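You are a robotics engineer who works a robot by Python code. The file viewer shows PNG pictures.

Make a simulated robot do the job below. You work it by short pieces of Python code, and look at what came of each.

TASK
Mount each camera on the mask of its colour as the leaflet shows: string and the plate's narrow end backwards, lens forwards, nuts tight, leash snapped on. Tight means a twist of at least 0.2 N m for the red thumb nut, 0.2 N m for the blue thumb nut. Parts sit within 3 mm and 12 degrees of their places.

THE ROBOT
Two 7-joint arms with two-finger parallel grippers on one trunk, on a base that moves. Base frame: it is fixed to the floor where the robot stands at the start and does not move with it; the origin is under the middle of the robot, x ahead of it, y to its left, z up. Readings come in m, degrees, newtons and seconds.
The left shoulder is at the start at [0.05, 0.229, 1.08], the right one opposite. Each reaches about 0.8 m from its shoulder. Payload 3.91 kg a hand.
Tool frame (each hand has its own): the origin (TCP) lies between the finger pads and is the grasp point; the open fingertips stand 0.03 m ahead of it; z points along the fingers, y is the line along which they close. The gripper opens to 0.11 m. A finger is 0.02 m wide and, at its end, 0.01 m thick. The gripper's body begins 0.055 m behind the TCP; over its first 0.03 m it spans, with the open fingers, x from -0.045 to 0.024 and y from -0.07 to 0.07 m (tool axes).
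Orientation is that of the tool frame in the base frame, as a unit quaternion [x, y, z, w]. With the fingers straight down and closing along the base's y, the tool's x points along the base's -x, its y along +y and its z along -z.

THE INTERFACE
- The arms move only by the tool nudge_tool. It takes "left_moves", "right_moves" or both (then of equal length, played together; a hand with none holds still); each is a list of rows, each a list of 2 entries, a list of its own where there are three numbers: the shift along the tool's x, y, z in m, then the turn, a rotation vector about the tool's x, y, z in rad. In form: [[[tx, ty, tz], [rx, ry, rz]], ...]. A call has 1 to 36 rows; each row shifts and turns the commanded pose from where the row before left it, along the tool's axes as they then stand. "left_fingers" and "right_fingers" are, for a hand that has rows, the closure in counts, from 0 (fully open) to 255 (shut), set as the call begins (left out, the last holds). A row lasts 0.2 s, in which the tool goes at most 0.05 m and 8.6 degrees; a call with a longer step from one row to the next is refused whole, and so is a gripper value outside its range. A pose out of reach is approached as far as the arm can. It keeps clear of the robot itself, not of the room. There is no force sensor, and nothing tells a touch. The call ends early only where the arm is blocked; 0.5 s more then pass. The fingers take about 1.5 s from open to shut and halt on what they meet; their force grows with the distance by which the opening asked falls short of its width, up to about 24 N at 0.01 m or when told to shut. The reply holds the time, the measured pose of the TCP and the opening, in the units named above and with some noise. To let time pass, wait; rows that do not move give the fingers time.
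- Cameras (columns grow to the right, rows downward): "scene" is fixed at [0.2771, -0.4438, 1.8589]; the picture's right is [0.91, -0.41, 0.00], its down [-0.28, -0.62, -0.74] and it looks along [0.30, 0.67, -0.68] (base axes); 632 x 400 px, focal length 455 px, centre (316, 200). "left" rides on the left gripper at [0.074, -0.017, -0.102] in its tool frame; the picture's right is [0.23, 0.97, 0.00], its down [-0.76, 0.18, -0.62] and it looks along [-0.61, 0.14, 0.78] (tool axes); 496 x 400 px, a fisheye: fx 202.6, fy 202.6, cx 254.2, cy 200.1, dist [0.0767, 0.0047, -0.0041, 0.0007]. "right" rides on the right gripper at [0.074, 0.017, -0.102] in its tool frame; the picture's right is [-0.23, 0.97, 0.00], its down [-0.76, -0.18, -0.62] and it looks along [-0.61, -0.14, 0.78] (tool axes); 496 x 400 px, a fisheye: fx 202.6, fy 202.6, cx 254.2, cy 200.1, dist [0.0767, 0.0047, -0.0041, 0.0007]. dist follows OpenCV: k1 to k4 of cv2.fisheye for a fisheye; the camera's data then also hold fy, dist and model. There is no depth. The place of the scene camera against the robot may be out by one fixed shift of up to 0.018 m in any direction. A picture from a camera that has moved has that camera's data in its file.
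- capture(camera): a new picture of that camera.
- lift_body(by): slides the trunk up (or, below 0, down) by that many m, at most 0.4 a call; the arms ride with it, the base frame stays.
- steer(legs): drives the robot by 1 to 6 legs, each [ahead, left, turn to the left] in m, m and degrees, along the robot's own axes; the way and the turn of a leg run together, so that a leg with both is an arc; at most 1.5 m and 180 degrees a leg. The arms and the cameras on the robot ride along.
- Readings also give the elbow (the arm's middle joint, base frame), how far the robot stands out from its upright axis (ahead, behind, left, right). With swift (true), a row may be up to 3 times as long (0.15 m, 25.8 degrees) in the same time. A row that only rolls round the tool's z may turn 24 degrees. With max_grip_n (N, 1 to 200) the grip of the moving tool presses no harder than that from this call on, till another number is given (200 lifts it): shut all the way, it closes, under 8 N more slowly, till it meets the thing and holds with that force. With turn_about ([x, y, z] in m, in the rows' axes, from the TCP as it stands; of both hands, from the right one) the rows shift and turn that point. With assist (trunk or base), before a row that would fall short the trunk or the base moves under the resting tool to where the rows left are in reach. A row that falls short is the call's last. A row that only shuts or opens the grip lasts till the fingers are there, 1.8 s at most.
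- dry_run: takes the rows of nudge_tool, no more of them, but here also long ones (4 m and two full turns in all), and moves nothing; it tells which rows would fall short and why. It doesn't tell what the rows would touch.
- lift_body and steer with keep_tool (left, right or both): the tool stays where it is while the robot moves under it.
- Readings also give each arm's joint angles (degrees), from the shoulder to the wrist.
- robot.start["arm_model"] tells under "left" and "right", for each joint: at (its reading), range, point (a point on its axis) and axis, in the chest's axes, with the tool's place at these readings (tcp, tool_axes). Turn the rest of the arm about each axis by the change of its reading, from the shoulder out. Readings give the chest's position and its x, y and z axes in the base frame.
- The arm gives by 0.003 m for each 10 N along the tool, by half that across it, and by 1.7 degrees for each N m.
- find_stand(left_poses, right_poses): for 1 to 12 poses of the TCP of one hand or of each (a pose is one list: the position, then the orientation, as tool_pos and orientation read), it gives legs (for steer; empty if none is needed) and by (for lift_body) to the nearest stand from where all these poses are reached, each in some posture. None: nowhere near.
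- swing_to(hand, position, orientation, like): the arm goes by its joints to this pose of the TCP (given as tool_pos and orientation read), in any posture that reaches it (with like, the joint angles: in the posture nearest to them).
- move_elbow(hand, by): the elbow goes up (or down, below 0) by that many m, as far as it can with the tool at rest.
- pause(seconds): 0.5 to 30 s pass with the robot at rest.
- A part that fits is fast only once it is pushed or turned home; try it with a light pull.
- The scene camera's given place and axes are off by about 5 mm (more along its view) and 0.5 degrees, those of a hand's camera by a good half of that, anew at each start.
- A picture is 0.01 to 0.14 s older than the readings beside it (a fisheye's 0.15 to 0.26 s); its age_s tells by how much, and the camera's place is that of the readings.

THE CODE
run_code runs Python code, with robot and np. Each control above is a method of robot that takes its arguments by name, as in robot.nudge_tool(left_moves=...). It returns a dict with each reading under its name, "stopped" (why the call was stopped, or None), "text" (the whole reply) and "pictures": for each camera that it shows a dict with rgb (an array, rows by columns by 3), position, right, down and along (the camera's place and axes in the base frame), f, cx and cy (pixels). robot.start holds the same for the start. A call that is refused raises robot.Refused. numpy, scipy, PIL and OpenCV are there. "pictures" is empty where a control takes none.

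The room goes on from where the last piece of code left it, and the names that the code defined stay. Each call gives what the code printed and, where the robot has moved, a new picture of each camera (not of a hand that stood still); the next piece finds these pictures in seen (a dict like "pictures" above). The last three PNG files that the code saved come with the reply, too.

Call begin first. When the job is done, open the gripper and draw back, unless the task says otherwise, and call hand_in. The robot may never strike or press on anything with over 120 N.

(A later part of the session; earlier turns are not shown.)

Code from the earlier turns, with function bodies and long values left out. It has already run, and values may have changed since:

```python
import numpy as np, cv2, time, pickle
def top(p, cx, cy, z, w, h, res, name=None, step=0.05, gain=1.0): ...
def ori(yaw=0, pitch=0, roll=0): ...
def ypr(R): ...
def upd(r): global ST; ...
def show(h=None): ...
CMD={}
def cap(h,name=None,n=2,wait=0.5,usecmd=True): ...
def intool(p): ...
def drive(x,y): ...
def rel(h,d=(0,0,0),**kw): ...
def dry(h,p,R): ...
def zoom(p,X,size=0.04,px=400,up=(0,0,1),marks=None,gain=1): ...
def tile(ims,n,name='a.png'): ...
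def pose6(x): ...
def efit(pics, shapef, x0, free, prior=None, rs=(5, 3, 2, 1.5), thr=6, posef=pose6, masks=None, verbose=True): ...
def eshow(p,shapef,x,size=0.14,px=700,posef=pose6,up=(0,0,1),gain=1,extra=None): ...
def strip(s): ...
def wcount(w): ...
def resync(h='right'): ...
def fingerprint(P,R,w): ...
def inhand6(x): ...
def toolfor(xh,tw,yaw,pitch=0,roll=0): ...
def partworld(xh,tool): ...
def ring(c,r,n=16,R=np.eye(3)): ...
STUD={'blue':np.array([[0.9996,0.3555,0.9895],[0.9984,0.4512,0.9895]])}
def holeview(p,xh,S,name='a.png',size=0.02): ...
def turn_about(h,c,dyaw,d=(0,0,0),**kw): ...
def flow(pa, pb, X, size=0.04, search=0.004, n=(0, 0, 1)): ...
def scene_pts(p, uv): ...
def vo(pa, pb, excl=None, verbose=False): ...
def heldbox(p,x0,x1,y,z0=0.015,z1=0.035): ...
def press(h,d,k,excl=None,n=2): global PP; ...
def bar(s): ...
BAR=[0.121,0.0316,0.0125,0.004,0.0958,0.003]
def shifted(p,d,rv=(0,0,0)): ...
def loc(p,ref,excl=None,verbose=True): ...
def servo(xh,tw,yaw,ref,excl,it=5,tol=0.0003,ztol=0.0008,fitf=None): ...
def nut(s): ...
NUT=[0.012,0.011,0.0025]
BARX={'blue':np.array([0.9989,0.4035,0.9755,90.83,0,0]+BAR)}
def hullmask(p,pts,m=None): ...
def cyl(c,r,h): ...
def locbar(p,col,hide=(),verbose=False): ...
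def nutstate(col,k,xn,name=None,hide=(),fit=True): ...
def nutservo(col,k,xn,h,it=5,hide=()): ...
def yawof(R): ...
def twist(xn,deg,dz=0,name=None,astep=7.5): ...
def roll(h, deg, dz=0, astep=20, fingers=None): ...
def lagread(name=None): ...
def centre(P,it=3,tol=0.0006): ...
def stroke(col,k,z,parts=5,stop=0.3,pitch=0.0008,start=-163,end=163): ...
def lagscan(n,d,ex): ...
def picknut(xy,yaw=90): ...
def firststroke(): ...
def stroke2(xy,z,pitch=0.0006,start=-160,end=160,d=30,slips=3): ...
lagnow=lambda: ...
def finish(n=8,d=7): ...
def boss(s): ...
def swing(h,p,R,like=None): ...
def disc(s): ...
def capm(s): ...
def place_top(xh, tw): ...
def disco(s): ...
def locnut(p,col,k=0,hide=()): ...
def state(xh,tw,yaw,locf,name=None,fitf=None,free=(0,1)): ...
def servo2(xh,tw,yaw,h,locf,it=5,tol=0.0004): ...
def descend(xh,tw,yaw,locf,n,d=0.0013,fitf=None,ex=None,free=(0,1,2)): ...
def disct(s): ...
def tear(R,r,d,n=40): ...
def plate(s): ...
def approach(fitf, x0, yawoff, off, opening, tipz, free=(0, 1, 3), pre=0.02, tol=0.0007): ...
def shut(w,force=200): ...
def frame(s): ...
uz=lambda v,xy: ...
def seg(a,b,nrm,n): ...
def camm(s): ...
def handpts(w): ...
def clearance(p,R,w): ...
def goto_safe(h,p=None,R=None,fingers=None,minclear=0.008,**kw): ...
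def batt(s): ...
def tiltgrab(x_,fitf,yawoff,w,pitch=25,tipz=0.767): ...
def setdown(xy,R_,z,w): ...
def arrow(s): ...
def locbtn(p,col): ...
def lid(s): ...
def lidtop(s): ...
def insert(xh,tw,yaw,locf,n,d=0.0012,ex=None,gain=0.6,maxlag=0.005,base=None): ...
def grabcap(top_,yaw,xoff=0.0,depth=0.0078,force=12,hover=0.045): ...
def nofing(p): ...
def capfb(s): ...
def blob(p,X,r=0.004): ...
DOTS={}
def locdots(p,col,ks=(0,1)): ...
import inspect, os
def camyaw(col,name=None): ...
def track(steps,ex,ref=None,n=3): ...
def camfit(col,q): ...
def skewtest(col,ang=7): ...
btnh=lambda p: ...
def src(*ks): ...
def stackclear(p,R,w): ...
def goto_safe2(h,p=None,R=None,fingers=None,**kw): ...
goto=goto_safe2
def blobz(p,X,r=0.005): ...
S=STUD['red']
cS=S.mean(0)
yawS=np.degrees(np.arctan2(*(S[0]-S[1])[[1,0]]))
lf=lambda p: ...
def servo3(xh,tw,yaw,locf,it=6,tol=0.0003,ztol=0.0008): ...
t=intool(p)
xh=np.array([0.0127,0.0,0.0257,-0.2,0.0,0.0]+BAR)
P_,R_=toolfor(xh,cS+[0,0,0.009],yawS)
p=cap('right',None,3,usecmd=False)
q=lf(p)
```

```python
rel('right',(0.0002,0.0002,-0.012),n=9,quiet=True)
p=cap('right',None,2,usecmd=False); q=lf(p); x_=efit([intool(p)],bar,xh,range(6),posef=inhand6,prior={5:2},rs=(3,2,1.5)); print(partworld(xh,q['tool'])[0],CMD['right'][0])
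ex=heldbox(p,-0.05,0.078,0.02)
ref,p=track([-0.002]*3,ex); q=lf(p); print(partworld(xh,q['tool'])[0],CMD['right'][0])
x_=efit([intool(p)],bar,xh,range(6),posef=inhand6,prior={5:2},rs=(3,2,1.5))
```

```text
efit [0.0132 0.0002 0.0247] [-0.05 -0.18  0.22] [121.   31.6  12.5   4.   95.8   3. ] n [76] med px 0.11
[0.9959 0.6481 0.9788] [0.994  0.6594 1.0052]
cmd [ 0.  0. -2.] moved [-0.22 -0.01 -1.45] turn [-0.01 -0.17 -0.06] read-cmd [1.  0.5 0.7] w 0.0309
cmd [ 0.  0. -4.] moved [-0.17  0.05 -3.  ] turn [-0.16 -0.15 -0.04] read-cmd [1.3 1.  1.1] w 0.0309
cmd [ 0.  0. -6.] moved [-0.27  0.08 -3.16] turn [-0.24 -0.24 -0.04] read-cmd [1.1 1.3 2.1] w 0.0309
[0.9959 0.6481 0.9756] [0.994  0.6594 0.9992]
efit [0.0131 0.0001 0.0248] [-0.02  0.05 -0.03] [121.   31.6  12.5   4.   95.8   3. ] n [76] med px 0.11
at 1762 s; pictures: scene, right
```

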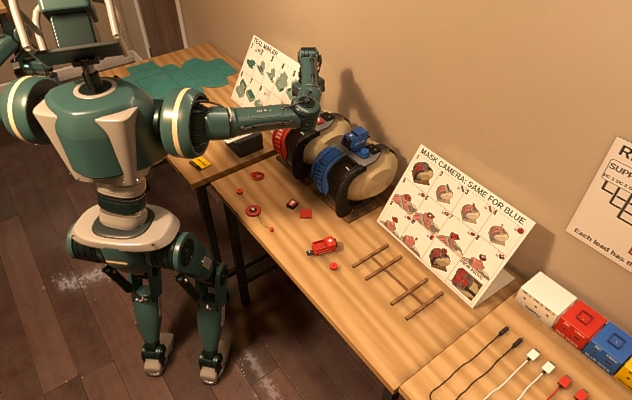

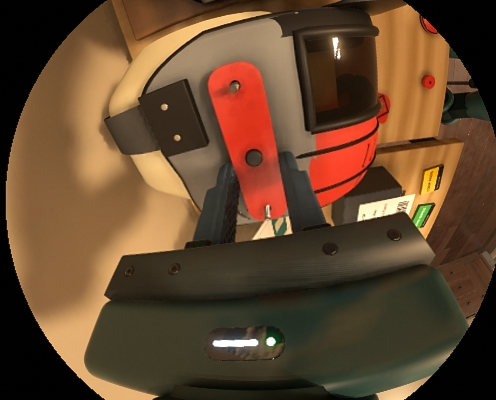

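```python
ref,p=track([-0.0018,-0.0018,0.003,0.0025,0.0015,0.0015,0.001],ex); x_=efit([intool(p)],bar,xh,range(6),posef=inhand6,prior={5:2},rs=(3,2,1.5))
```

```text
cmd [ 0.   0.  -1.8] moved [ 0.    0.01 -0.07] turn [ 0.02 -0.03 -0.01] read-cmd [1.1 1.3 3.9] w 0.0309
cmd [ 0.   0.  -3.6] moved [-0.1  -0.1  -0.08] turn [ 0.21 -0.18 -0.07] read-cmd [1.1 1.2 5.7] w 0.0309
cmd [ 0.   0.  -0.6] moved [-0.12 -0.12 -0.01] turn [ 0.26 -0.1  -0.05] read-cmd [1.2 1.2 2.7] w 0.0309
cmd [0.  0.  1.9] moved [-0.06 -0.18  0.06] turn [ 0.33 -0.02 -0.01] read-cmd [1.2 1.4 0.7] w 0.0309
cmd [0.  0.  3.4] moved [ 0.08 -0.14  0.07] turn [0.24 0.1  0.04] read-cmd [ 1.3  1.4 -0.7] w 0.0309
cmd [0.  0.  4.9] moved [ 0.07 -0.06  2.36] turn [0.23 0.08 0.08] read-cmd [1.1 1.  0.3] w 0.0309
cmd [0.  0.  5.9] moved [ 0.26 -0.18  3.47] turn [0.29 0.22 0.05] read-cmd [1.5 1.  0.3] w 0.0309
efit [0.0131 0.0001 0.0247] [-0.1  -0.41  0.4 ] [121.   31.6  12.5   4.   95.8   3. ] n [76] med px 0.12
at 1770 s; pictures: scene, right
```

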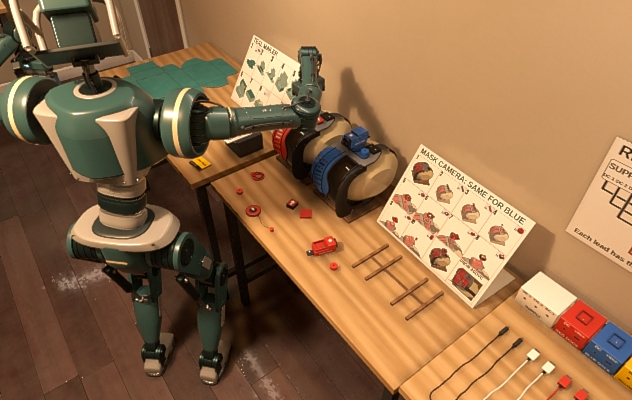

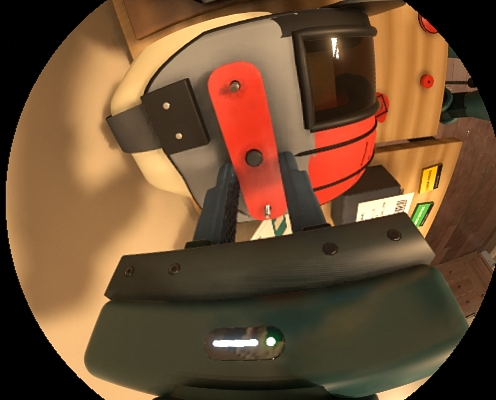

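```python
ref,p=track([-0.002,-0.0025],ex)
goto('right',fingers=wcount(0.046),hold=4,quiet=True)
rel('right',(0,0,0.04),step=0.01,quiet=True); goto('right',fingers=wcount(0.08),hold=3,quiet=True); resync()
pa=lf(cap('right',None,3)); goto('right',[0.985,0.635,1.04],ori(0,10),quiet=True); pb=lf(cap('right',None,3))
x_=efit([pa,pb],bar,[*cS[:2],0.9755,90.7,0,0]+BAR,range(6),rs=(4,3,2,1.5))
xB=efit([pa,pb],bar,[*cS[:2],0.9755,90.7,0,0]+BAR,[0,1,3],rs=(3,2,1.5)); BARX['red']=xB
tile([eshow(q,bar,x_,0.15,600) for q in (pa,pb)],2)
```

```text
cmd [ 0.  0. -2.] moved [-0.18  0.02 -1.66] turn [ 0.04 -0.1   0.01] read-cmd [1.3 1.  0.4] w 0.0309
cmd [ 0.   0.  -4.5] moved [ 0.08  0.23 -3.28] turn [-0.03  0.   -0.01] read-cmd [1.6 2.4 0.8] w 0.0309
efit [0.9955 0.6477 0.9768] [90.77  0.01 -1.14] [121.   31.6  12.5   4.   95.8   3. ] n [109, 91] med px 0.15
efit [0.9958 0.6478 0.9755] [90.77  0.    0.  ] [121.   31.6  12.5   4.   95.8   3. ] n [111, 92] med px 0.43
at 1782 s; pictures: scene, right, a.png
```

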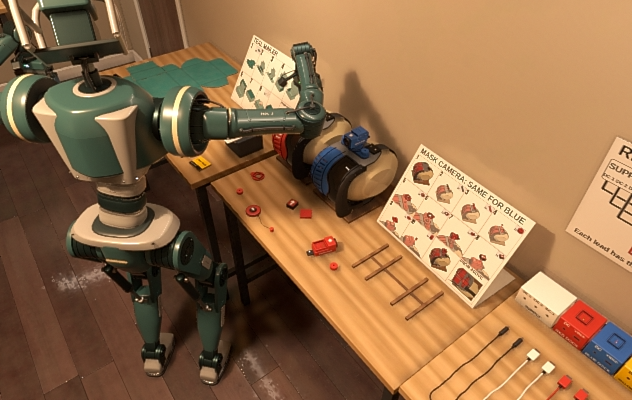

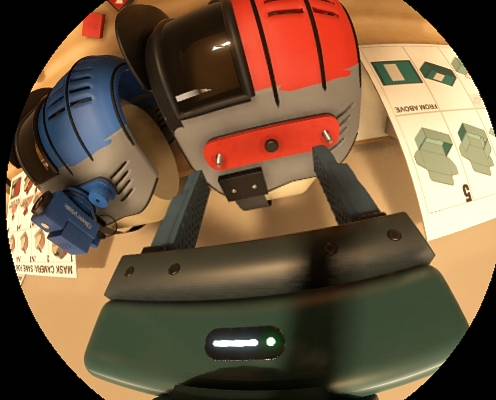

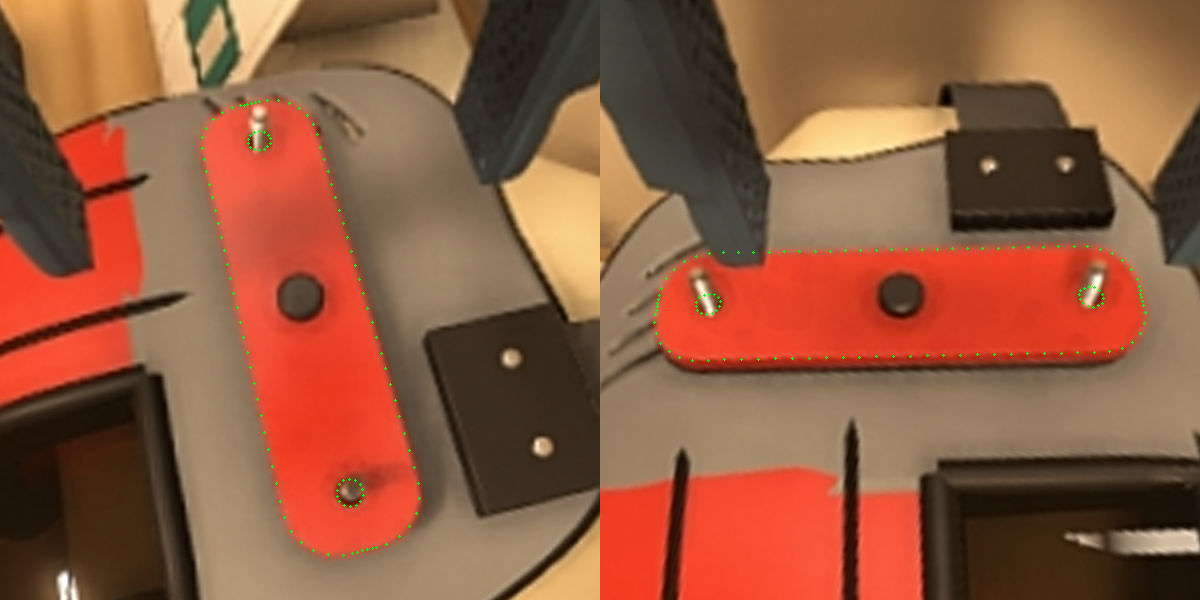

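```python
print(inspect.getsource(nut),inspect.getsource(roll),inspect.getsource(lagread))
goto('right',[0.95,0.635,1.07],ori(50,0),quiet=True); goto('right',[0.78,0.65,1.05],ori(90,0),quiet=True); goto('right',[0.70,0.67,0.92],ori(90,0)); show('right')
p=cap('right','t2',3); x_=efit([p],nut,[0.678,0.659,0.775,0,0,0]+NUT,[0,1],rs=(8,5,3,2,1.5))
tile([top(p,0.74,0.66,0.765,0.24,0.24,0.0004),eshow(p,nut,x_,0.06,600)],2)
```

```text
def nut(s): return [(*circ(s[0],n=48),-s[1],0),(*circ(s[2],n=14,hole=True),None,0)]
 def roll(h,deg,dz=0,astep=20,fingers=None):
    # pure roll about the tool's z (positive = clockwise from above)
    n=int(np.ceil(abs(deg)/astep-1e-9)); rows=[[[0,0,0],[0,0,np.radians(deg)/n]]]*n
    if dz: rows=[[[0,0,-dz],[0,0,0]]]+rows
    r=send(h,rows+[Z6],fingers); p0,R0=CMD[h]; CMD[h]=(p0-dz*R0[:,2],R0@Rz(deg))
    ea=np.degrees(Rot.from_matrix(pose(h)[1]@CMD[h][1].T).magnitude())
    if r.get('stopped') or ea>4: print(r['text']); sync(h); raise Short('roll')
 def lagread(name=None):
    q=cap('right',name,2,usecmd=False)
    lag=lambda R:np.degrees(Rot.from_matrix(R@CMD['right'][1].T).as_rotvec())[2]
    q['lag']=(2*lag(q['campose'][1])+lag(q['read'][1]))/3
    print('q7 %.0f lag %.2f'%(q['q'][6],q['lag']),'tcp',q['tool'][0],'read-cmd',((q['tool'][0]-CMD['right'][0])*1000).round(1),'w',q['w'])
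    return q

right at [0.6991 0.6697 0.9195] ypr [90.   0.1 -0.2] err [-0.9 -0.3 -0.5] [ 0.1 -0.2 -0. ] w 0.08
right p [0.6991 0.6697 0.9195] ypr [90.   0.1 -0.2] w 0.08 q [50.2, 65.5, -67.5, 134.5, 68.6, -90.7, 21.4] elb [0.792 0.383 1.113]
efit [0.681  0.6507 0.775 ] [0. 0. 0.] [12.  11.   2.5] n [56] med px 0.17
at 1787 s; pictures: scene, right, a.png
```

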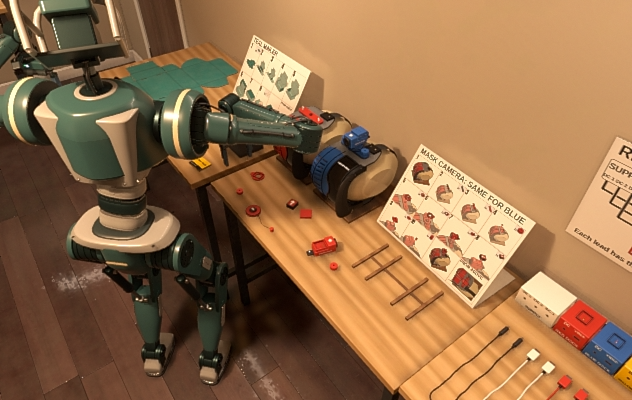

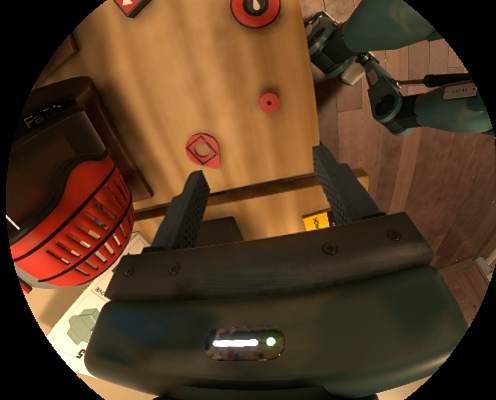

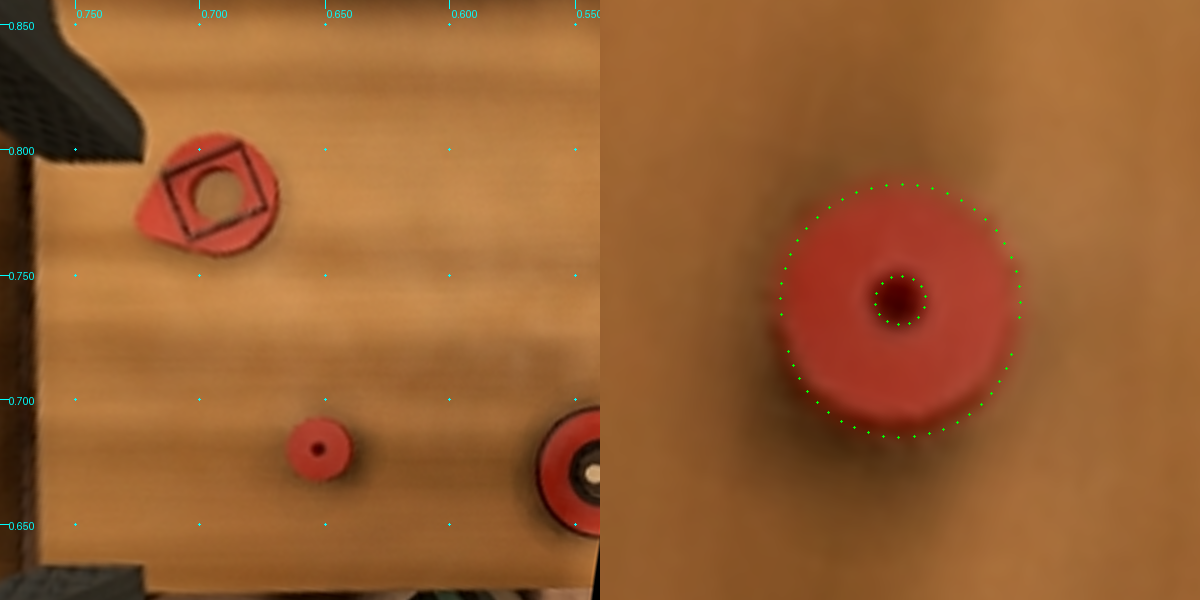

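```python
xn,im0=picknut((0.681,0.6507)); tile([im0],1); show('right')
```

```text
right at [0.6812 0.6513 0.8592] ypr [90.   0.1 -0.1] err [ 0.2  0.6 -0.8] [ 0.1 -0.1 -0. ] w 0.0437
right at [0.6811 0.6516 0.8202] ypr [89.8  0.2  0.1] err [0.1 0.9 0.2] [ 0.2  0.1 -0.2] w 0.0437
efit [0.6808 0.6503 0.775 ] [0. 0. 0.] [12.  11.   2.5] n [61] med px 0.19
right at [0.6801 0.6515 0.7953] ypr [89.9  0.2  0.1] err [-0.7  1.1 -0.2] [ 0.2  0.1 -0.1] w 0.0437
nut - tcp [-0.35 -1.17  0.09]
nut - tcp [-0.59  0.41  0.11]
nut - tcp [ 0.28 -0.54  0.5 ]
right at [0.6794 0.6507 0.8255] ypr [89.8  0.2  0.1] err [-0.7  1.  -0.2] [ 0.2  0.1 -0.2] w 0.0222
efit [ 0.0007 -0.0001  0.0197] [0. 0. 0.] [12.  11.   2.5] n [37] med px 0.21
right p [0.6794 0.6507 0.8255] ypr [89.8  0.2  0.1] w 0.0222 q [39.2, 64.2, -76.5, 129.6, 52.4, -78.5, 22.3] elb [0.776 0.372 1.085]
at 1799 s; pictures: scene, right, a.png
```

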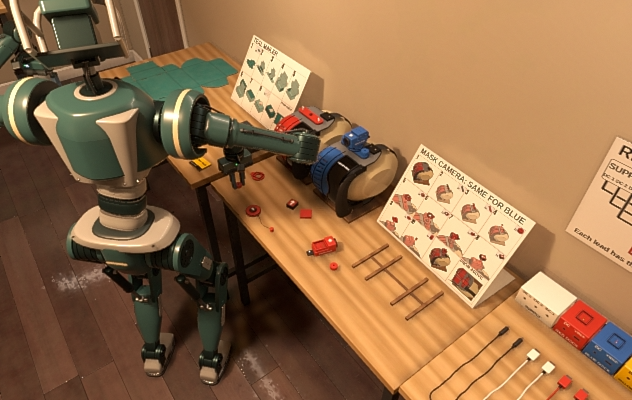

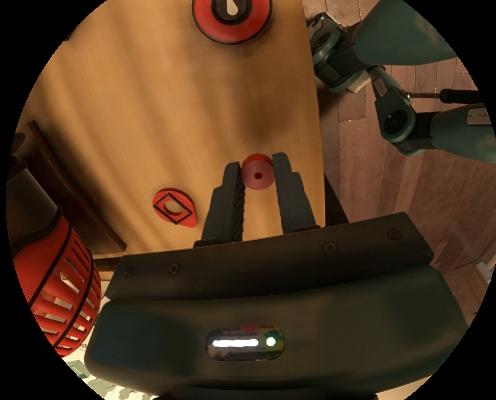

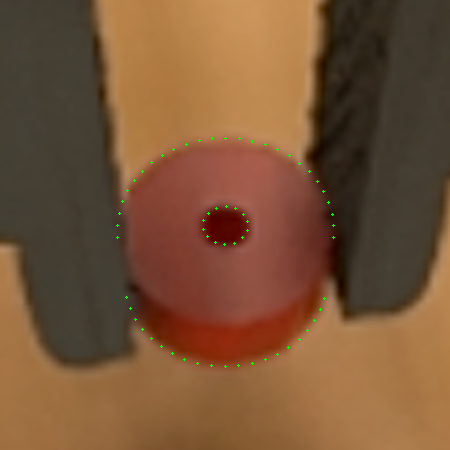

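```python
def nutstate(col,k,xn,name=None,hide=(),fit=True):
    p=cap('right',name,2,usecmd=False); q=locdots(p,col)
    x_=efit([intool(p)],nut,xn,[1,2],posef=inhand6,rs=(3,1.5),verbose=False) if fit else xn
    t,R=partworld(x_,q['tool']); e=t-STUD[col][k]
    print('nut axis off mm',(e[:2]*1000).round(2),'top above bar %.2f'%((t[2]-BARX[col][2])*1000),'in hand',(x_[1:3]*1000).round(2),'loc-cmd',((q['tool'][0]-CMD['right'][0])*1000).round(1),'yaw %.1f'%ypr(q['tool'][1])[0],'w',p['w'])
    return q,t,x_
goto('right',[0.72,0.65,0.95],ori(90,0),quiet=True); goto('right',[0.84,0.62,1.08],ori(130,0),quiet=True)
P_,R_=toolfor(xn,S[0]+[0,0,0.015+0.045],180+190); goto('right',P_,R_); resync()
P_,R_=toolfor(xn,S[0]+[0,0,0.015+0.015],180+190); goto('right',P_,R_,step=0.008); show('right')
q,t,_=nutstate('red',0,xn)
tile([zoom(q,S[0],0.03,450,marks=ring(S[0],0.0017)),eshow(q,bar,BARX['red'],0.15,450)],2)
q=nutservo('red',0,xn,0.002,5)
for i in range(4):
    rel('right',(0,0,-0.0016),n=2,quiet=True); q,t,x_=nutstate('red',0,xn)
```

```text
right at [0.9948 0.6018 1.069 ] ypr [-169.8    0.1    0.4] err [-1.1  1.7 -0.2] [-0.5  0.   0.2] w 0.0222
right at [0.9961 0.6011 1.0386] ypr [-169.9   -0.1   -0.3] err [ 0.2  1.  -0.6] [ 0.3 -0.   0.1] w 0.0222
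right p [0.9961 0.6011 1.0386] ypr [-169.9   -0.1   -0.3] w 0.0222 q [68.5, 69.0, -55.2, 78.6, 79.7, -102.6, -138.2] elb [0.799 0.383 1.166]
nut axis off mm [ 0.13 -0.39] top above bar 43.83 in hand [ 0.03 19.69] loc-cmd [ 0.1 -0.4 -0.2] yaw -170.0 w 0.0222
nut axis off mm [ 0.2  -0.36] top above bar 43.93 in hand [-0.08 19.7 ] loc-cmd [ 0.2 -0.5 -0.1] yaw -170.0 w 0.0222
nut axis off mm [-0.35  0.58] top above bar 31.52 in hand [-0.08 19.7 ] loc-cmd [-0.1  0.1  0.4] yaw -169.9 w 0.0222
nut axis off mm [0.34 0.13] top above bar 31.10 in hand [-0.08 19.7 ] loc-cmd [0.3 0.1 0.4] yaw -170.0 w 0.0222
nut axis off mm [-0.34 -0.44] top above bar 28.61 in hand [-0.05 19.6 ] loc-cmd [-0.4 -0.5 -0.6] yaw -170.0 w 0.0222
nut axis off mm [0.25 0.3 ] top above bar 27.79 in hand [-0.05 19.53] loc-cmd [0.2 0.3 0.1] yaw -170.0 w 0.0222
nut axis off mm [0.28 0.29] top above bar 25.76 in hand [ 0.01 19.8 ] loc-cmd [ 0.2  0.3 -0. ] yaw -170.0 w 0.0222
nut axis off mm [0.33 0.24] top above bar 23.66 in hand [ 0.02 19.69] loc-cmd [ 0.3  0.3 -0.7] yaw -169.9 w 0.0222
at 1814 s; pictures: scene, right, a.png
```

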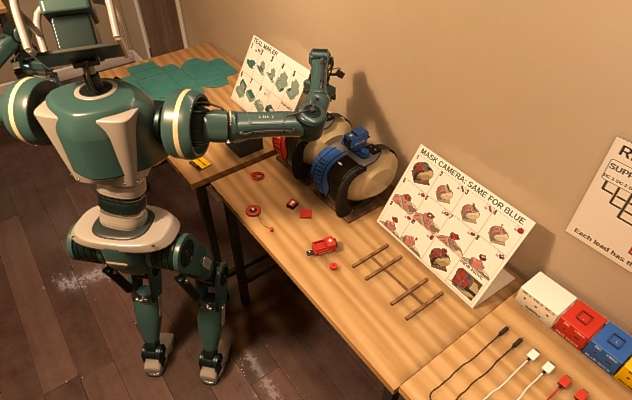

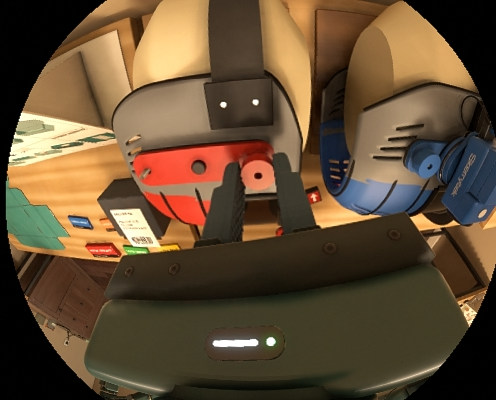

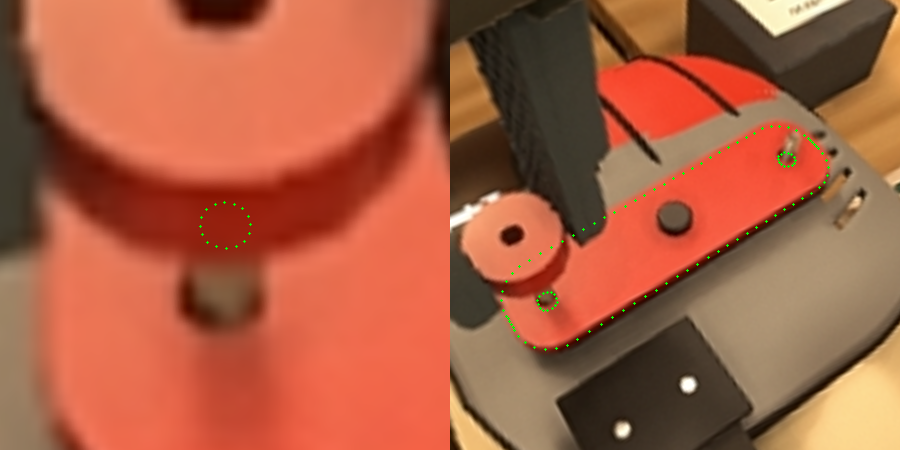

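```python
for i in range(6):
    rel('right',(0,0,-0.0015),n=2,quiet=True); q,t,x_=nutstate('red',0,xn)
    if (t[2]-BARX['red'][2])<0.0190 and q['tool'][0][2]-CMD['right'][0][2]>0.0005: break
```

```text
nut axis off mm [0.27 0.33] top above bar 22.56 in hand [-0.06 19.79] loc-cmd [ 0.2  0.3 -0.2] yaw -169.9 w 0.0222
nut axis off mm [0.38 0.6 ] top above bar 20.69 in hand [-0.08 19.74] loc-cmd [ 0.4  0.5 -0.6] yaw -169.9 w 0.0222
nut axis off mm [0.15 0.15] top above bar 20.01 in hand [-0.08 19.66] loc-cmd [0.2 0.1 0.2] yaw -169.9 w 0.0222
nut axis off mm [0.14 0.14] top above bar 19.96 in hand [-0.06 19.7 ] loc-cmd [0.2 0.1 1.7] yaw -169.9 w 0.0222
nut axis off mm [0.13 0.14] top above bar 19.96 in hand [-0.08 19.73] loc-cmd [0.2 0.1 3.2] yaw -169.9 w 0.0222
nut axis off mm [-0.19  0.2 ] top above bar 18.78 in hand [-0.01 19.52] loc-cmd [-0.2  0.2  3.3] yaw -170.0 w 0.0222
at 1821 s; pictures: scene, right
```

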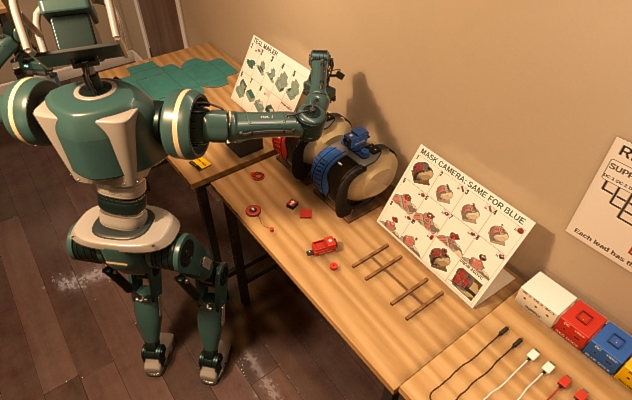

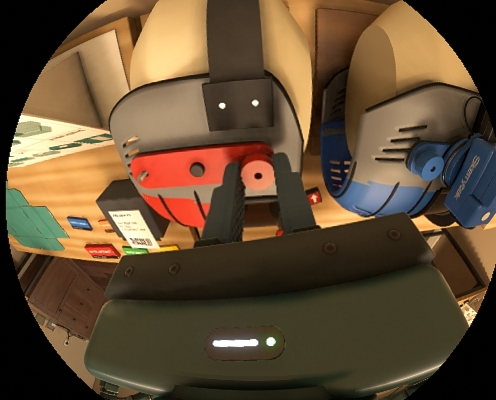

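```python
rel('right',(0,0,0.0018),n=2,quiet=True); firststroke()
```

```text
q7 -138 lag 0.06 tcp [0.9961 0.6004 1.0138] read-cmd [0.1 0.3 1.5] w 0.0222
q7 -78 lag 0.01 tcp [0.9959 0.6003 1.0142] read-cmd [-0.1  0.2  2. ] w 0.0222
q7 -19 lag -0.12 tcp [0.996  0.6006 1.0138] read-cmd [-0.   0.5  1.6] w 0.0222
q7 40 lag 0.02 tcp [0.9966 0.5998 1.0138] read-cmd [ 0.6 -0.3  1.7] w 0.0222
q7 100 lag 0.14 tcp [0.9968 0.6002 1.0133] read-cmd [0.8 0.1 1.4] w 0.0222
q7 159 lag -0.02 tcp [0.9966 0.6008 1.0133] read-cmd [0.6 0.7 1.5] w 0.0222
step 0 moved mm [-0.04 -0.03 -0.02] turn [ 0.04 -0.05  0.03] total [-0.04 -0.03 -0.02] read [0.9965 0.6008 1.0133] read-cmd [ 0.5  0.7 -0.5] w 0.0222
step 1 moved mm [-0.01 -0.05 -0.03] turn [ 0.04 -0.   -0.01] total [-0.05 -0.08 -0.05] read [0.9966 0.6008 1.0133] read-cmd [ 0.5  0.7 -2.5] w 0.0222
at 1836 s; pictures: scene, right
```

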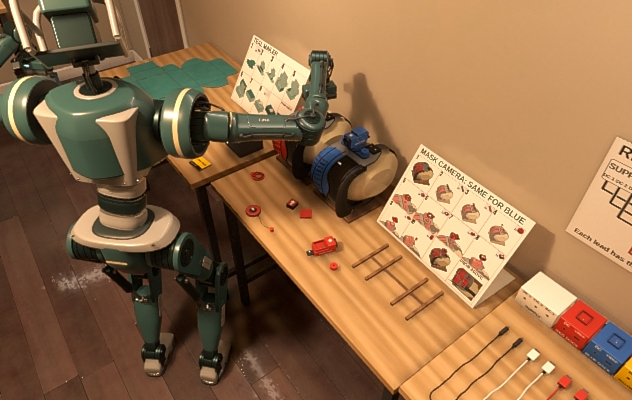

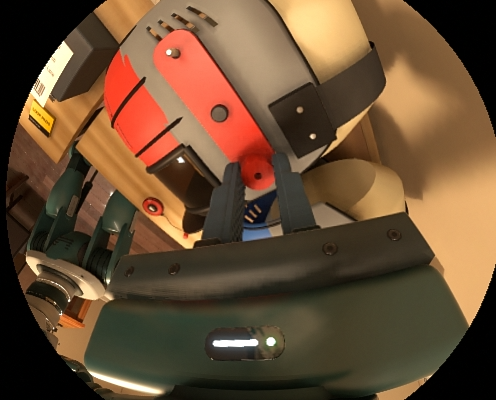

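```python
for j in range(8):
    ns=stroke2(S[0][:2],1.0125)
    if ns>=3: print('slips'); break
```

```text
nut top z 0.9922 w [22.3, 22.3, 22.3, 22.3, 22.3, 22.3, 22.3, 22.3, 22.3, 22.3] lag [-0.1 -0.1 -0.3 -0.4 -0.5 -0.3 -0.1 -0.1 -0.2 -0.4] tcp [0.9967 0.6015 1.0123]
nut top z 0.9932 w [23.5, 23.5, 23.4, 23.4, 23.4, 23.4, 23.4, 23.4, 23.4, 23.4] lag [ 0.1 -0.2 -0.1 -0.3 -0.  -0.3 -0.  -0.2 -0.1  0.1] tcp [0.9957 0.6    1.0111]
nut top z 0.9899 w [23.8, 23.8, 23.8, 23.8, 23.7, 23.7, 22.5, 22.5, 22.5, 22.5] lag [-0.   0.1 -0.1 -0.1 -0.1  0.1 -0.  -0.   0.   0. ] tcp [0.9962 0.5983 1.0111]
nut top z 0.9908 w [24.0, 24.0, 24.0, 24.0, 24.0, 24.0, 24.0, 24.0, 24.0, 24.0] lag [ 0.1  0.   0.2 -0.1  0.1  0.1  0.   0.   0.2  0.1] tcp [0.9965 0.5994 1.0125]
nut top z 0.9907 w [22.6, 22.6, 22.4, 23.0, 23.5, 23.5, 22.9] lag [ 0.3  0.2  0.5  0.4  0.   0.1 -0.5] tcp [0.9965 0.601  1.0128]
slips
at 1945 s; pictures: scene, right
```

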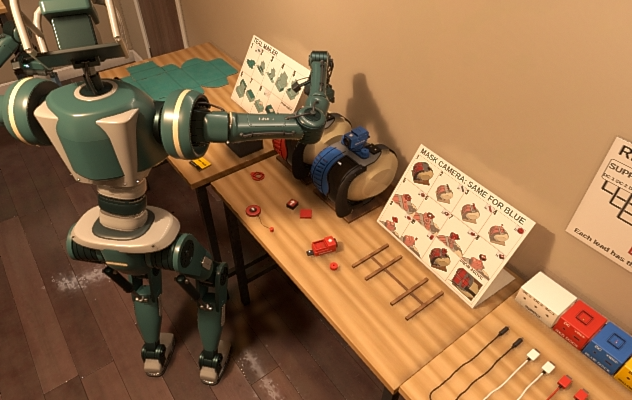

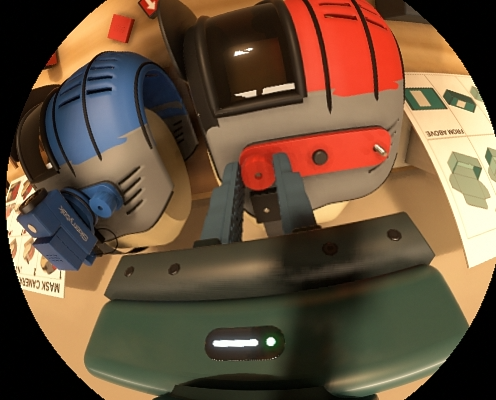

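```python
finish(12,6)
```

```text
gripping (opening, lag) [(22.4, 0.32), (22.7, 0.69), (23.3, 0.28), (23.7, 0.2), (24.1, 0.31), (24.1, 0.28), (23.8, -0.31), (23.3, -0.12), (22.5, 0.45), (22.7, 0.68), (23.2, 0.26), (23.9, 0.37)] free lag [-0.33, 0.03, -0.15, -0.22]
at 1955 s; pictures: scene, right
```

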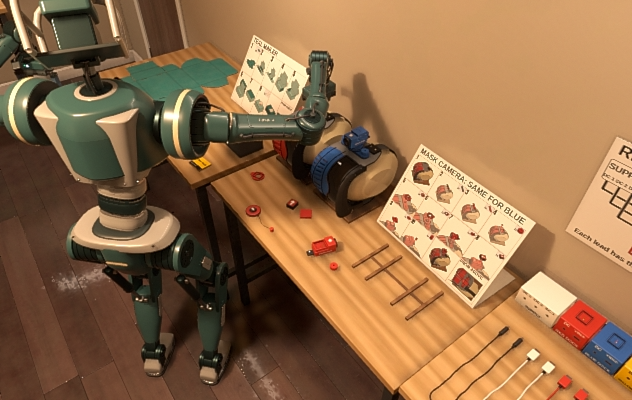

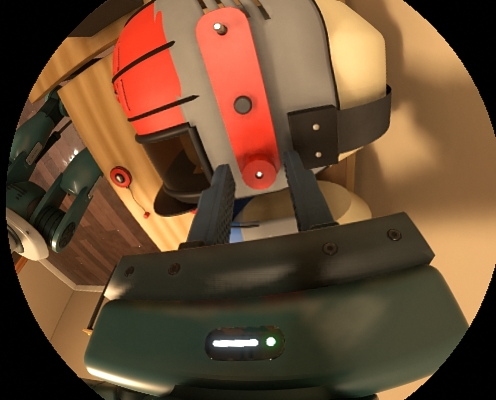

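```python
rel('right',(0,0,0.05),step=0.012,quiet=True); resync()
goto('right',[0.95,0.60,1.08],ori(40,0),quiet=True); goto('right',[0.78,0.58,1.06],ori(70,0),quiet=True); show('right')
drive(0.28,0.36)
goto('right',[0.7424,0.19,0.92],ori(90,0)); show('right')
p=cap('right','t3',3); x_=efit([p],nut,[0.7424,0.177,0.775,0,0,0]+NUT,[0,1],rs=(8,5,3,2,1.5))
tile([top(p,0.74,0.22,0.775,0.24,0.24,0.0004),eshow(p,nut,x_,0.06,600)],2)
```

```text
right p [0.7791 0.5795 1.0627] ypr [70.  -0.2 -0. ] w 0.0374 q [55.9, 91.7, -45.2, 131.9, 97.9, -97.5, 16.7] elb [0.742 0.282 1.21 ]
left p [0.2175 0.9326 1.0877] ypr [45.3 -0.1  0.1] w 0.1098 q [31.5, 77.6, -9.4, 108.6, 86.6, -114.7, 22.3] elb [-0.025  0.806  1.155]
right p [0.7457 0.3202 1.0625] ypr [69.8 -0.3  0.1] w 0.0374 q [55.9, 91.6, -45.3, 131.7, 98.0, -97.5, 16.6] elb [0.705 0.024 1.213]
base [0.279  0.3604 0.    ] 57.7 chest [0.2789 0.3604 1.2014] t 1965.8
right at [0.7406 0.1912 0.9181] ypr [89.9  0.1 -0.1] err [-1.8  1.2 -1.9] [ 0.1 -0.1 -0.1] w 0.0374
right p [0.7406 0.1912 0.9181] ypr [89.9  0.1 -0.1] w 0.0374 q [41.8, 115.3, -78.2, 132.2, 81.6, -53.0, -22.6] elb [ 0.63  -0.021  1.291]
efit [0.7449 0.1786 0.775 ] [0. 0. 0.] [12.  11.   2.5] n [56] med px 0.15
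at 1969 s; pictures: scene, right, left, a.png
```

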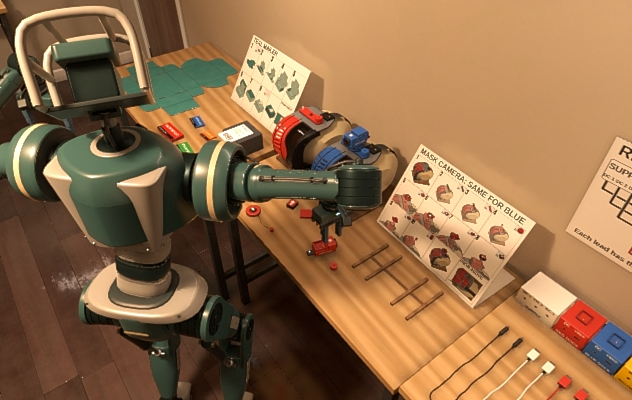

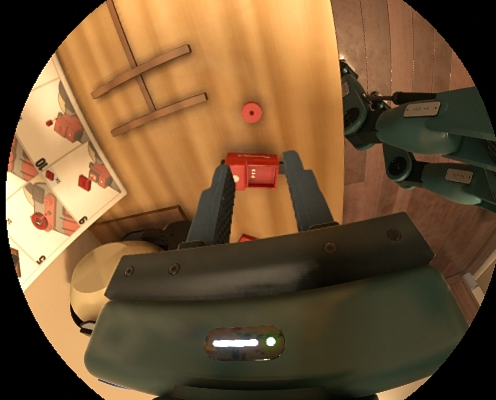

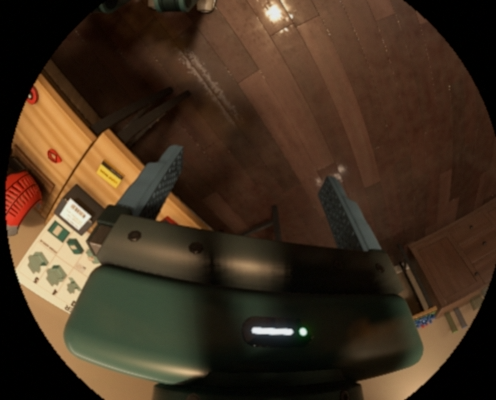

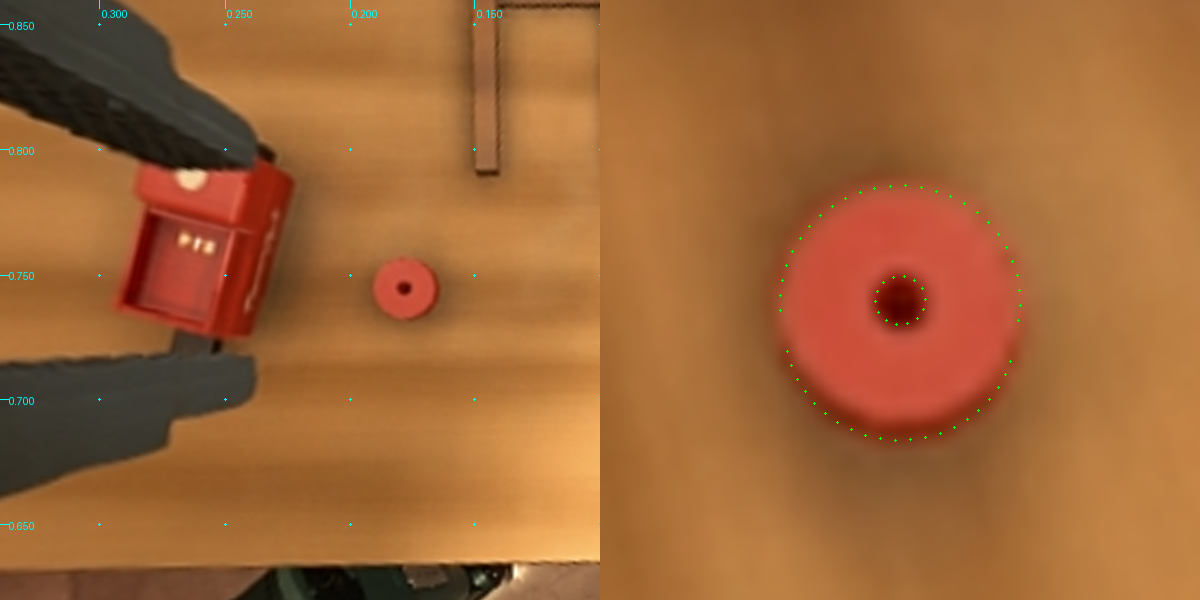

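```python
xn,im0=picknut((0.7449,0.1786))
goto('right',[0.75,0.25,0.95],ori(90,0),quiet=True); goto('right',[0.76,0.35,1.08],ori(100,0),quiet=True)
drive(0.315,0.625)
goto('right',[0.86,0.68,1.08],ori(140,0),quiet=True)
P_,R_=toolfor(xn,S[1]+[0,0,0.015+0.045],180+190); goto('right',P_,R_); resync()
P_,R_=toolfor(xn,S[1]+[0,0,0.015+0.023],180+190); goto('right',P_,R_,step=0.008); show('right')
q,t,_=nutstate('red',1,xn)
tile([im0,zoom(q,S[1],0.03,450,marks=ring(S[1],0.0017)),eshow(q,bar,BARX['red'],0.15,450,extra=DOTS['red'])],3)
```

```text
right at [0.7428 0.179  0.8582] ypr [89.9  0.1 -0.1] err [-2.1  0.4 -1.8] [ 0.1 -0.1 -0.1] w 0.0447
right at [0.7462 0.178  0.8214] ypr [89.7  0.1 -0.1] err [ 1.3 -0.6  1.4] [ 0.1 -0.1 -0.3] w 0.0447
efit [0.744 0.178 0.775] [0. 0. 0.] [12.  11.   2.5] n [61] med px 0.12
right at [0.744  0.1792 0.7945] ypr [90.2  0.1  0.1] err [-0.1  1.3 -1. ] [0.1 0.1 0.2] w 0.0447
nut - tcp [ 0.24 -0.91  0.55]
nut - tcp [ 0.18 -0.89 -0.61]
nut - tcp [ 0.02  1.31 -0.6 ]
right at [0.7442 0.1788 0.8249] ypr [90.2  0.1  0.1] err [-0.2  2.3 -0.6] [0.1 0.1 0.2] w 0.024
efit [-0.0012 -0.0002  0.0208] [0. 0. 0.] [12.  11.   2.5] n [40] med px 0.08
left p [0.249  1.1938 1.0872] ypr [45.6 -0.   0. ] w 0.1098 q [31.4, 77.6, -9.4, 108.6, 86.6, -114.6, 22.3] elb [0.006 1.07  1.151]
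right p [0.7933 0.6129 1.081 ] ypr [100.4   0.   -0.3] w 0.024 q [61.8, 81.9, -45.6, 126.2, 96.6, -105.4, -11.3] elb [0.768 0.323 1.188]
base [0.3138 0.6192 0.    ] 57.7 chest [0.3124 0.6234 1.2028] t 1986.2
right at [0.9956 0.6958 1.0704] ypr [-169.9    0.3   -0.1] err [-1.1 -0.3  0.1] [0.  0.3 0.1] w 0.024
right at [0.9976 0.6968 1.0467] ypr [-170.2   -0.3    0.1] err [ 0.9  0.7 -1.6] [-0.  -0.3 -0.2] w 0.024
right p [0.9976 0.6968 1.0467] ypr [-170.2   -0.3    0.1] w 0.024 q [77.4, 54.4, -61.1, 68.4, 75.8, -104.0, -134.1] elb [0.817 0.465 1.166]
nut axis off mm [ 0.44 -0.04] top above bar 51.31 in hand [-0.26 20.64] loc-cmd [ 0.3 -0.1 -0.8] yaw -170.1 w 0.024
at 1992 s; pictures: scene, right, left, a.png
```

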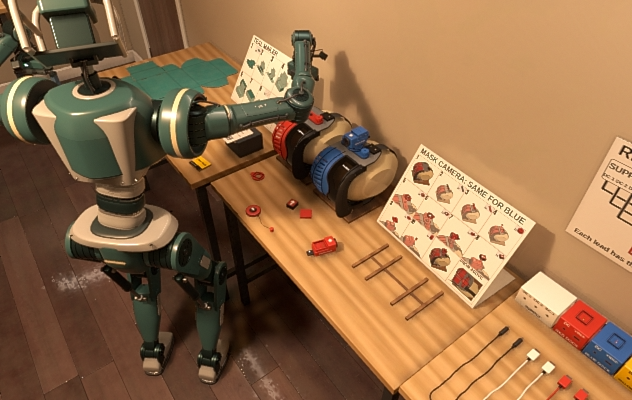

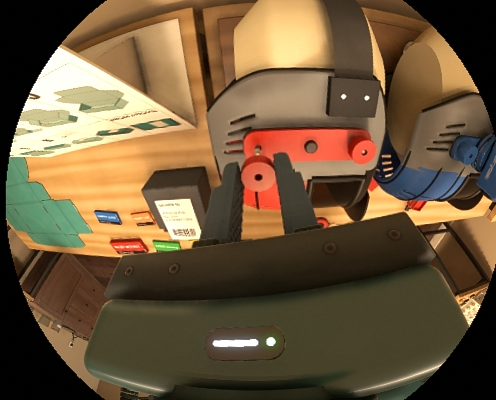

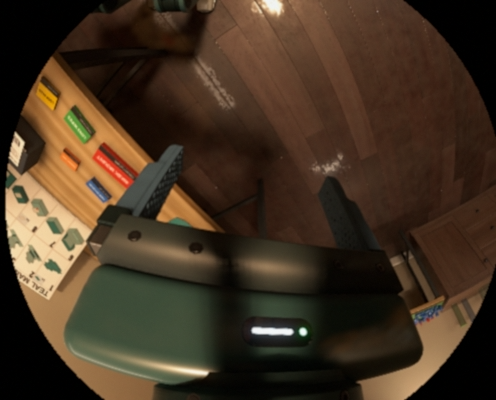

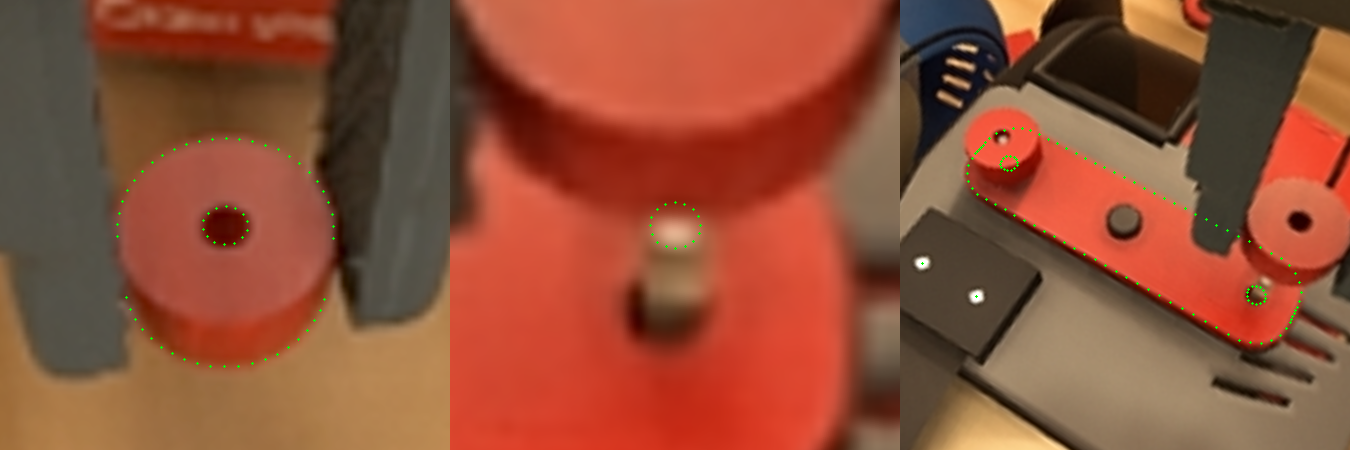

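```python
q=nutservo('red',1,xn,0.002,5)
for i in range(10):
    rel('right',(0,0,-0.0016),n=2,quiet=True); q,t,x_=nutstate('red',1,xn)
    if q['tool'][0][2]-CMD['right'][0][2]>0.0014: break
```

```text
nut axis off mm [ 0.41 -0.09] top above bar 51.24 in hand [-0.23 20.8 ] loc-cmd [ 0.3 -0.1 -0.8] yaw -170.1 w 0.024
nut axis off mm [-0.8  -0.07] top above bar 32.14 in hand [-0.23 20.8 ] loc-cmd [-0.5 -0.2  0.4] yaw -170.1 w 0.024
nut axis off mm [-0.59 -0.19] top above bar 29.89 in hand [-0.23 20.8 ] loc-cmd [-1.1 -0.4 -0.7] yaw -170.1 w 0.024
nut axis off mm [ 0.42 -0.22] top above bar 31.55 in hand [-0.23 20.8 ] loc-cmd [-0.7 -0.6 -0.2] yaw -170.1 w 0.024
nut axis off mm [0.16 0.82] top above bar 30.28 in hand [-0.23 20.8 ] loc-cmd [-0.6  0.2 -1.1] yaw -170.1 w 0.024
nut axis off mm [0.4  0.67] top above bar 29.00 in hand [-0.26 20.76] loc-cmd [-0.4  0.1 -0.8] yaw -170.1 w 0.024
nut axis off mm [0.5  0.82] top above bar 28.03 in hand [-0.21 20.74] loc-cmd [-0.3  0.3 -0.2] yaw -170.1 w 0.024
nut axis off mm [-0.26  1.3 ] top above bar 27.22 in hand [-0.25 20.86] loc-cmd [-1.1  0.7  0.7] yaw -170.2 w 0.024
nut axis off mm [-0.07  1.3 ] top above bar 27.25 in hand [-0.26 20.77] loc-cmd [-0.9  0.7  2.3] yaw -170.2 w 0.024
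at 2002 s; pictures: scene, right
```

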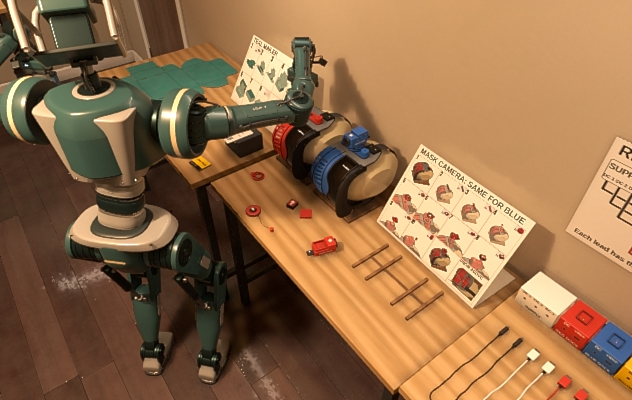

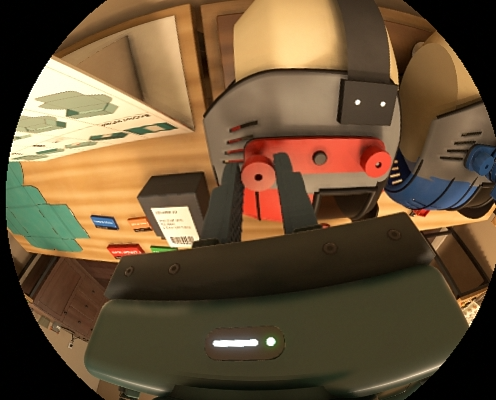

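```python
rel('right',(-0.0003,-0.0008,0.0035),n=3,quiet=True)
for i in range(12):
    q,t,x_=nutstate('red',1,xn); e=(t-S[1])[:2]
    if i>1 and q['tool'][0][2]-CMD['right'][0][2]>0.0016: break
    c=np.clip(-0.6*e,-0.0005,0.0005) if np.linalg.norm(e)>0.0003 else np.zeros(2)
    rel('right',(c[0],c[1],-0.0014 if np.linalg.norm(e)<0.0008 else -0.0003),n=2,quiet=True)
```

```text
nut axis off mm [-0.44  0.32] top above bar 28.55 in hand [-0.23 20.82] loc-cmd [-0.9  0.6  0.1] yaw -170.1 w 0.024
nut axis off mm [-0.47  0.05] top above bar 27.02 in hand [-0.19 20.8 ] loc-cmd [-1.3  0.5 -0. ] yaw -170.2 w 0.024
nut axis off mm [-0.5  -0.54] top above bar 24.04 in hand [-0.19 20.83] loc-cmd [-1.6  0.  -1.6] yaw -170.1 w 0.024
nut axis off mm [-0.22  0.49] top above bar 24.59 in hand [-0.27 20.8 ] loc-cmd [-1.5  0.6  0.3] yaw -170.1 w 0.024
nut axis off mm [-0.28 -0.32] top above bar 22.63 in hand [-0.26 20.87] loc-cmd [-1.7  0.1 -0.1] yaw -170.1 w 0.024
nut axis off mm [-0.23 -0.17] top above bar 22.29 in hand [-0.21 20.83] loc-cmd [-1.8  0.1  0.9] yaw -170.1 w 0.024
nut axis off mm [-0.38 -0.3 ] top above bar 20.16 in hand [-0.21 21.03] loc-cmd [-2.  -0.   0.3] yaw -170.1 w 0.024
nut axis off mm [-0.4  -0.11] top above bar 19.22 in hand [-0.19 20.77] loc-cmd [-2.2 -0.   0.5] yaw -170.1 w 0.024
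nut axis off mm [-0.7  -0.06] top above bar 18.16 in hand [-0.18 20.77] loc-cmd [-2.7 -0.   0.9] yaw -170.0 w 0.024
nut axis off mm [-0.73 -0.06] top above bar 18.19 in hand [-0.17 20.74] loc-cmd [-3.2 -0.   2.3] yaw -170.0 w 0.024
at 2013 s; pictures: scene, right
```

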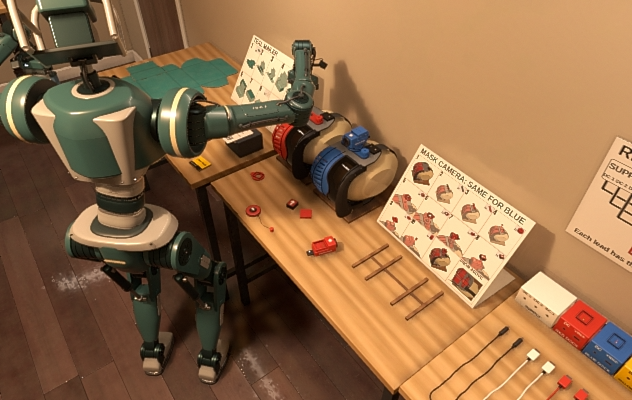

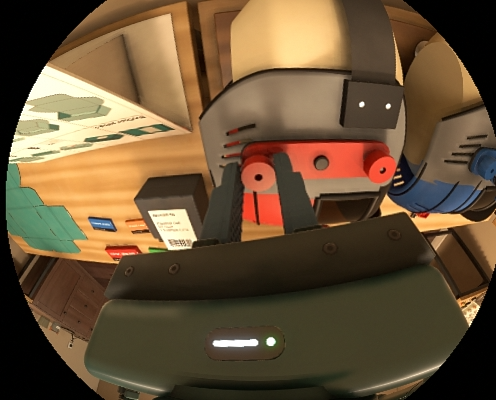

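```python
rel('right',(-0.0024,0,0.0008),n=3,quiet=True)
q=lagread(); d=(160-ST['right_joint angles'][6])/6
for i in range(6):
    c_=partworld(xn,CMD['right'])[0]; turn_about('right',c_,-d,(0,0,-0.0001),quiet=True,astep=8); q=lagread()
ex=heldbox(q,-0.016,0.016,0.016,0.018,0.036)
press('right',(0,0,0.002),2,ex); rel('right',(0,0,-0.003),quiet=True)
```

```text
q7 -134 lag -0.06 tcp [0.9967 0.6972 1.0146] read-cmd [-0.   1.1  1.7] w 0.024
q7 -85 lag 0.01 tcp [0.9955 0.6957 1.014 ] read-cmd [-0.8  0.5  1.2] w 0.024
q7 -36 lag 0.10 tcp [0.9954 0.6962 1.0134] read-cmd [0.  1.3 0.7] w 0.024
q7 13 lag -0.23 tcp [0.9944 0.6959 1.0138] read-cmd [-0.1  0.4  1.2] w 0.024
q7 61 lag 0.06 tcp [0.9938 0.6965 1.0139] read-cmd [-0.6  0.   1.4] w 0.024
q7 109 lag -0.04 tcp [0.9945 0.6977 1.0133] read-cmd [-0.5  0.4  0.9] w 0.024
q7 156 lag -0.07 tcp [0.9958 0.6983 1.0129] read-cmd [-0.3  1.1  0.6] w 0.0239
step 0 moved mm [-0.01 -0.01 -0.04] turn [-0.05  0.02  0.12] total [-0.01 -0.01 -0.04] read [0.9958 0.6984 1.0129] read-cmd [-0.2  1.2 -1.4] w 0.0239
step 1 moved mm [0.02 0.03 0.03] turn [-0.06  0.08  0.02] total [ 0.01  0.02 -0.01] read [0.9961 0.6982 1.0128] read-cmd [ 0.   1.  -3.5] w 0.0239
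at 2031 s; pictures: scene, right
```

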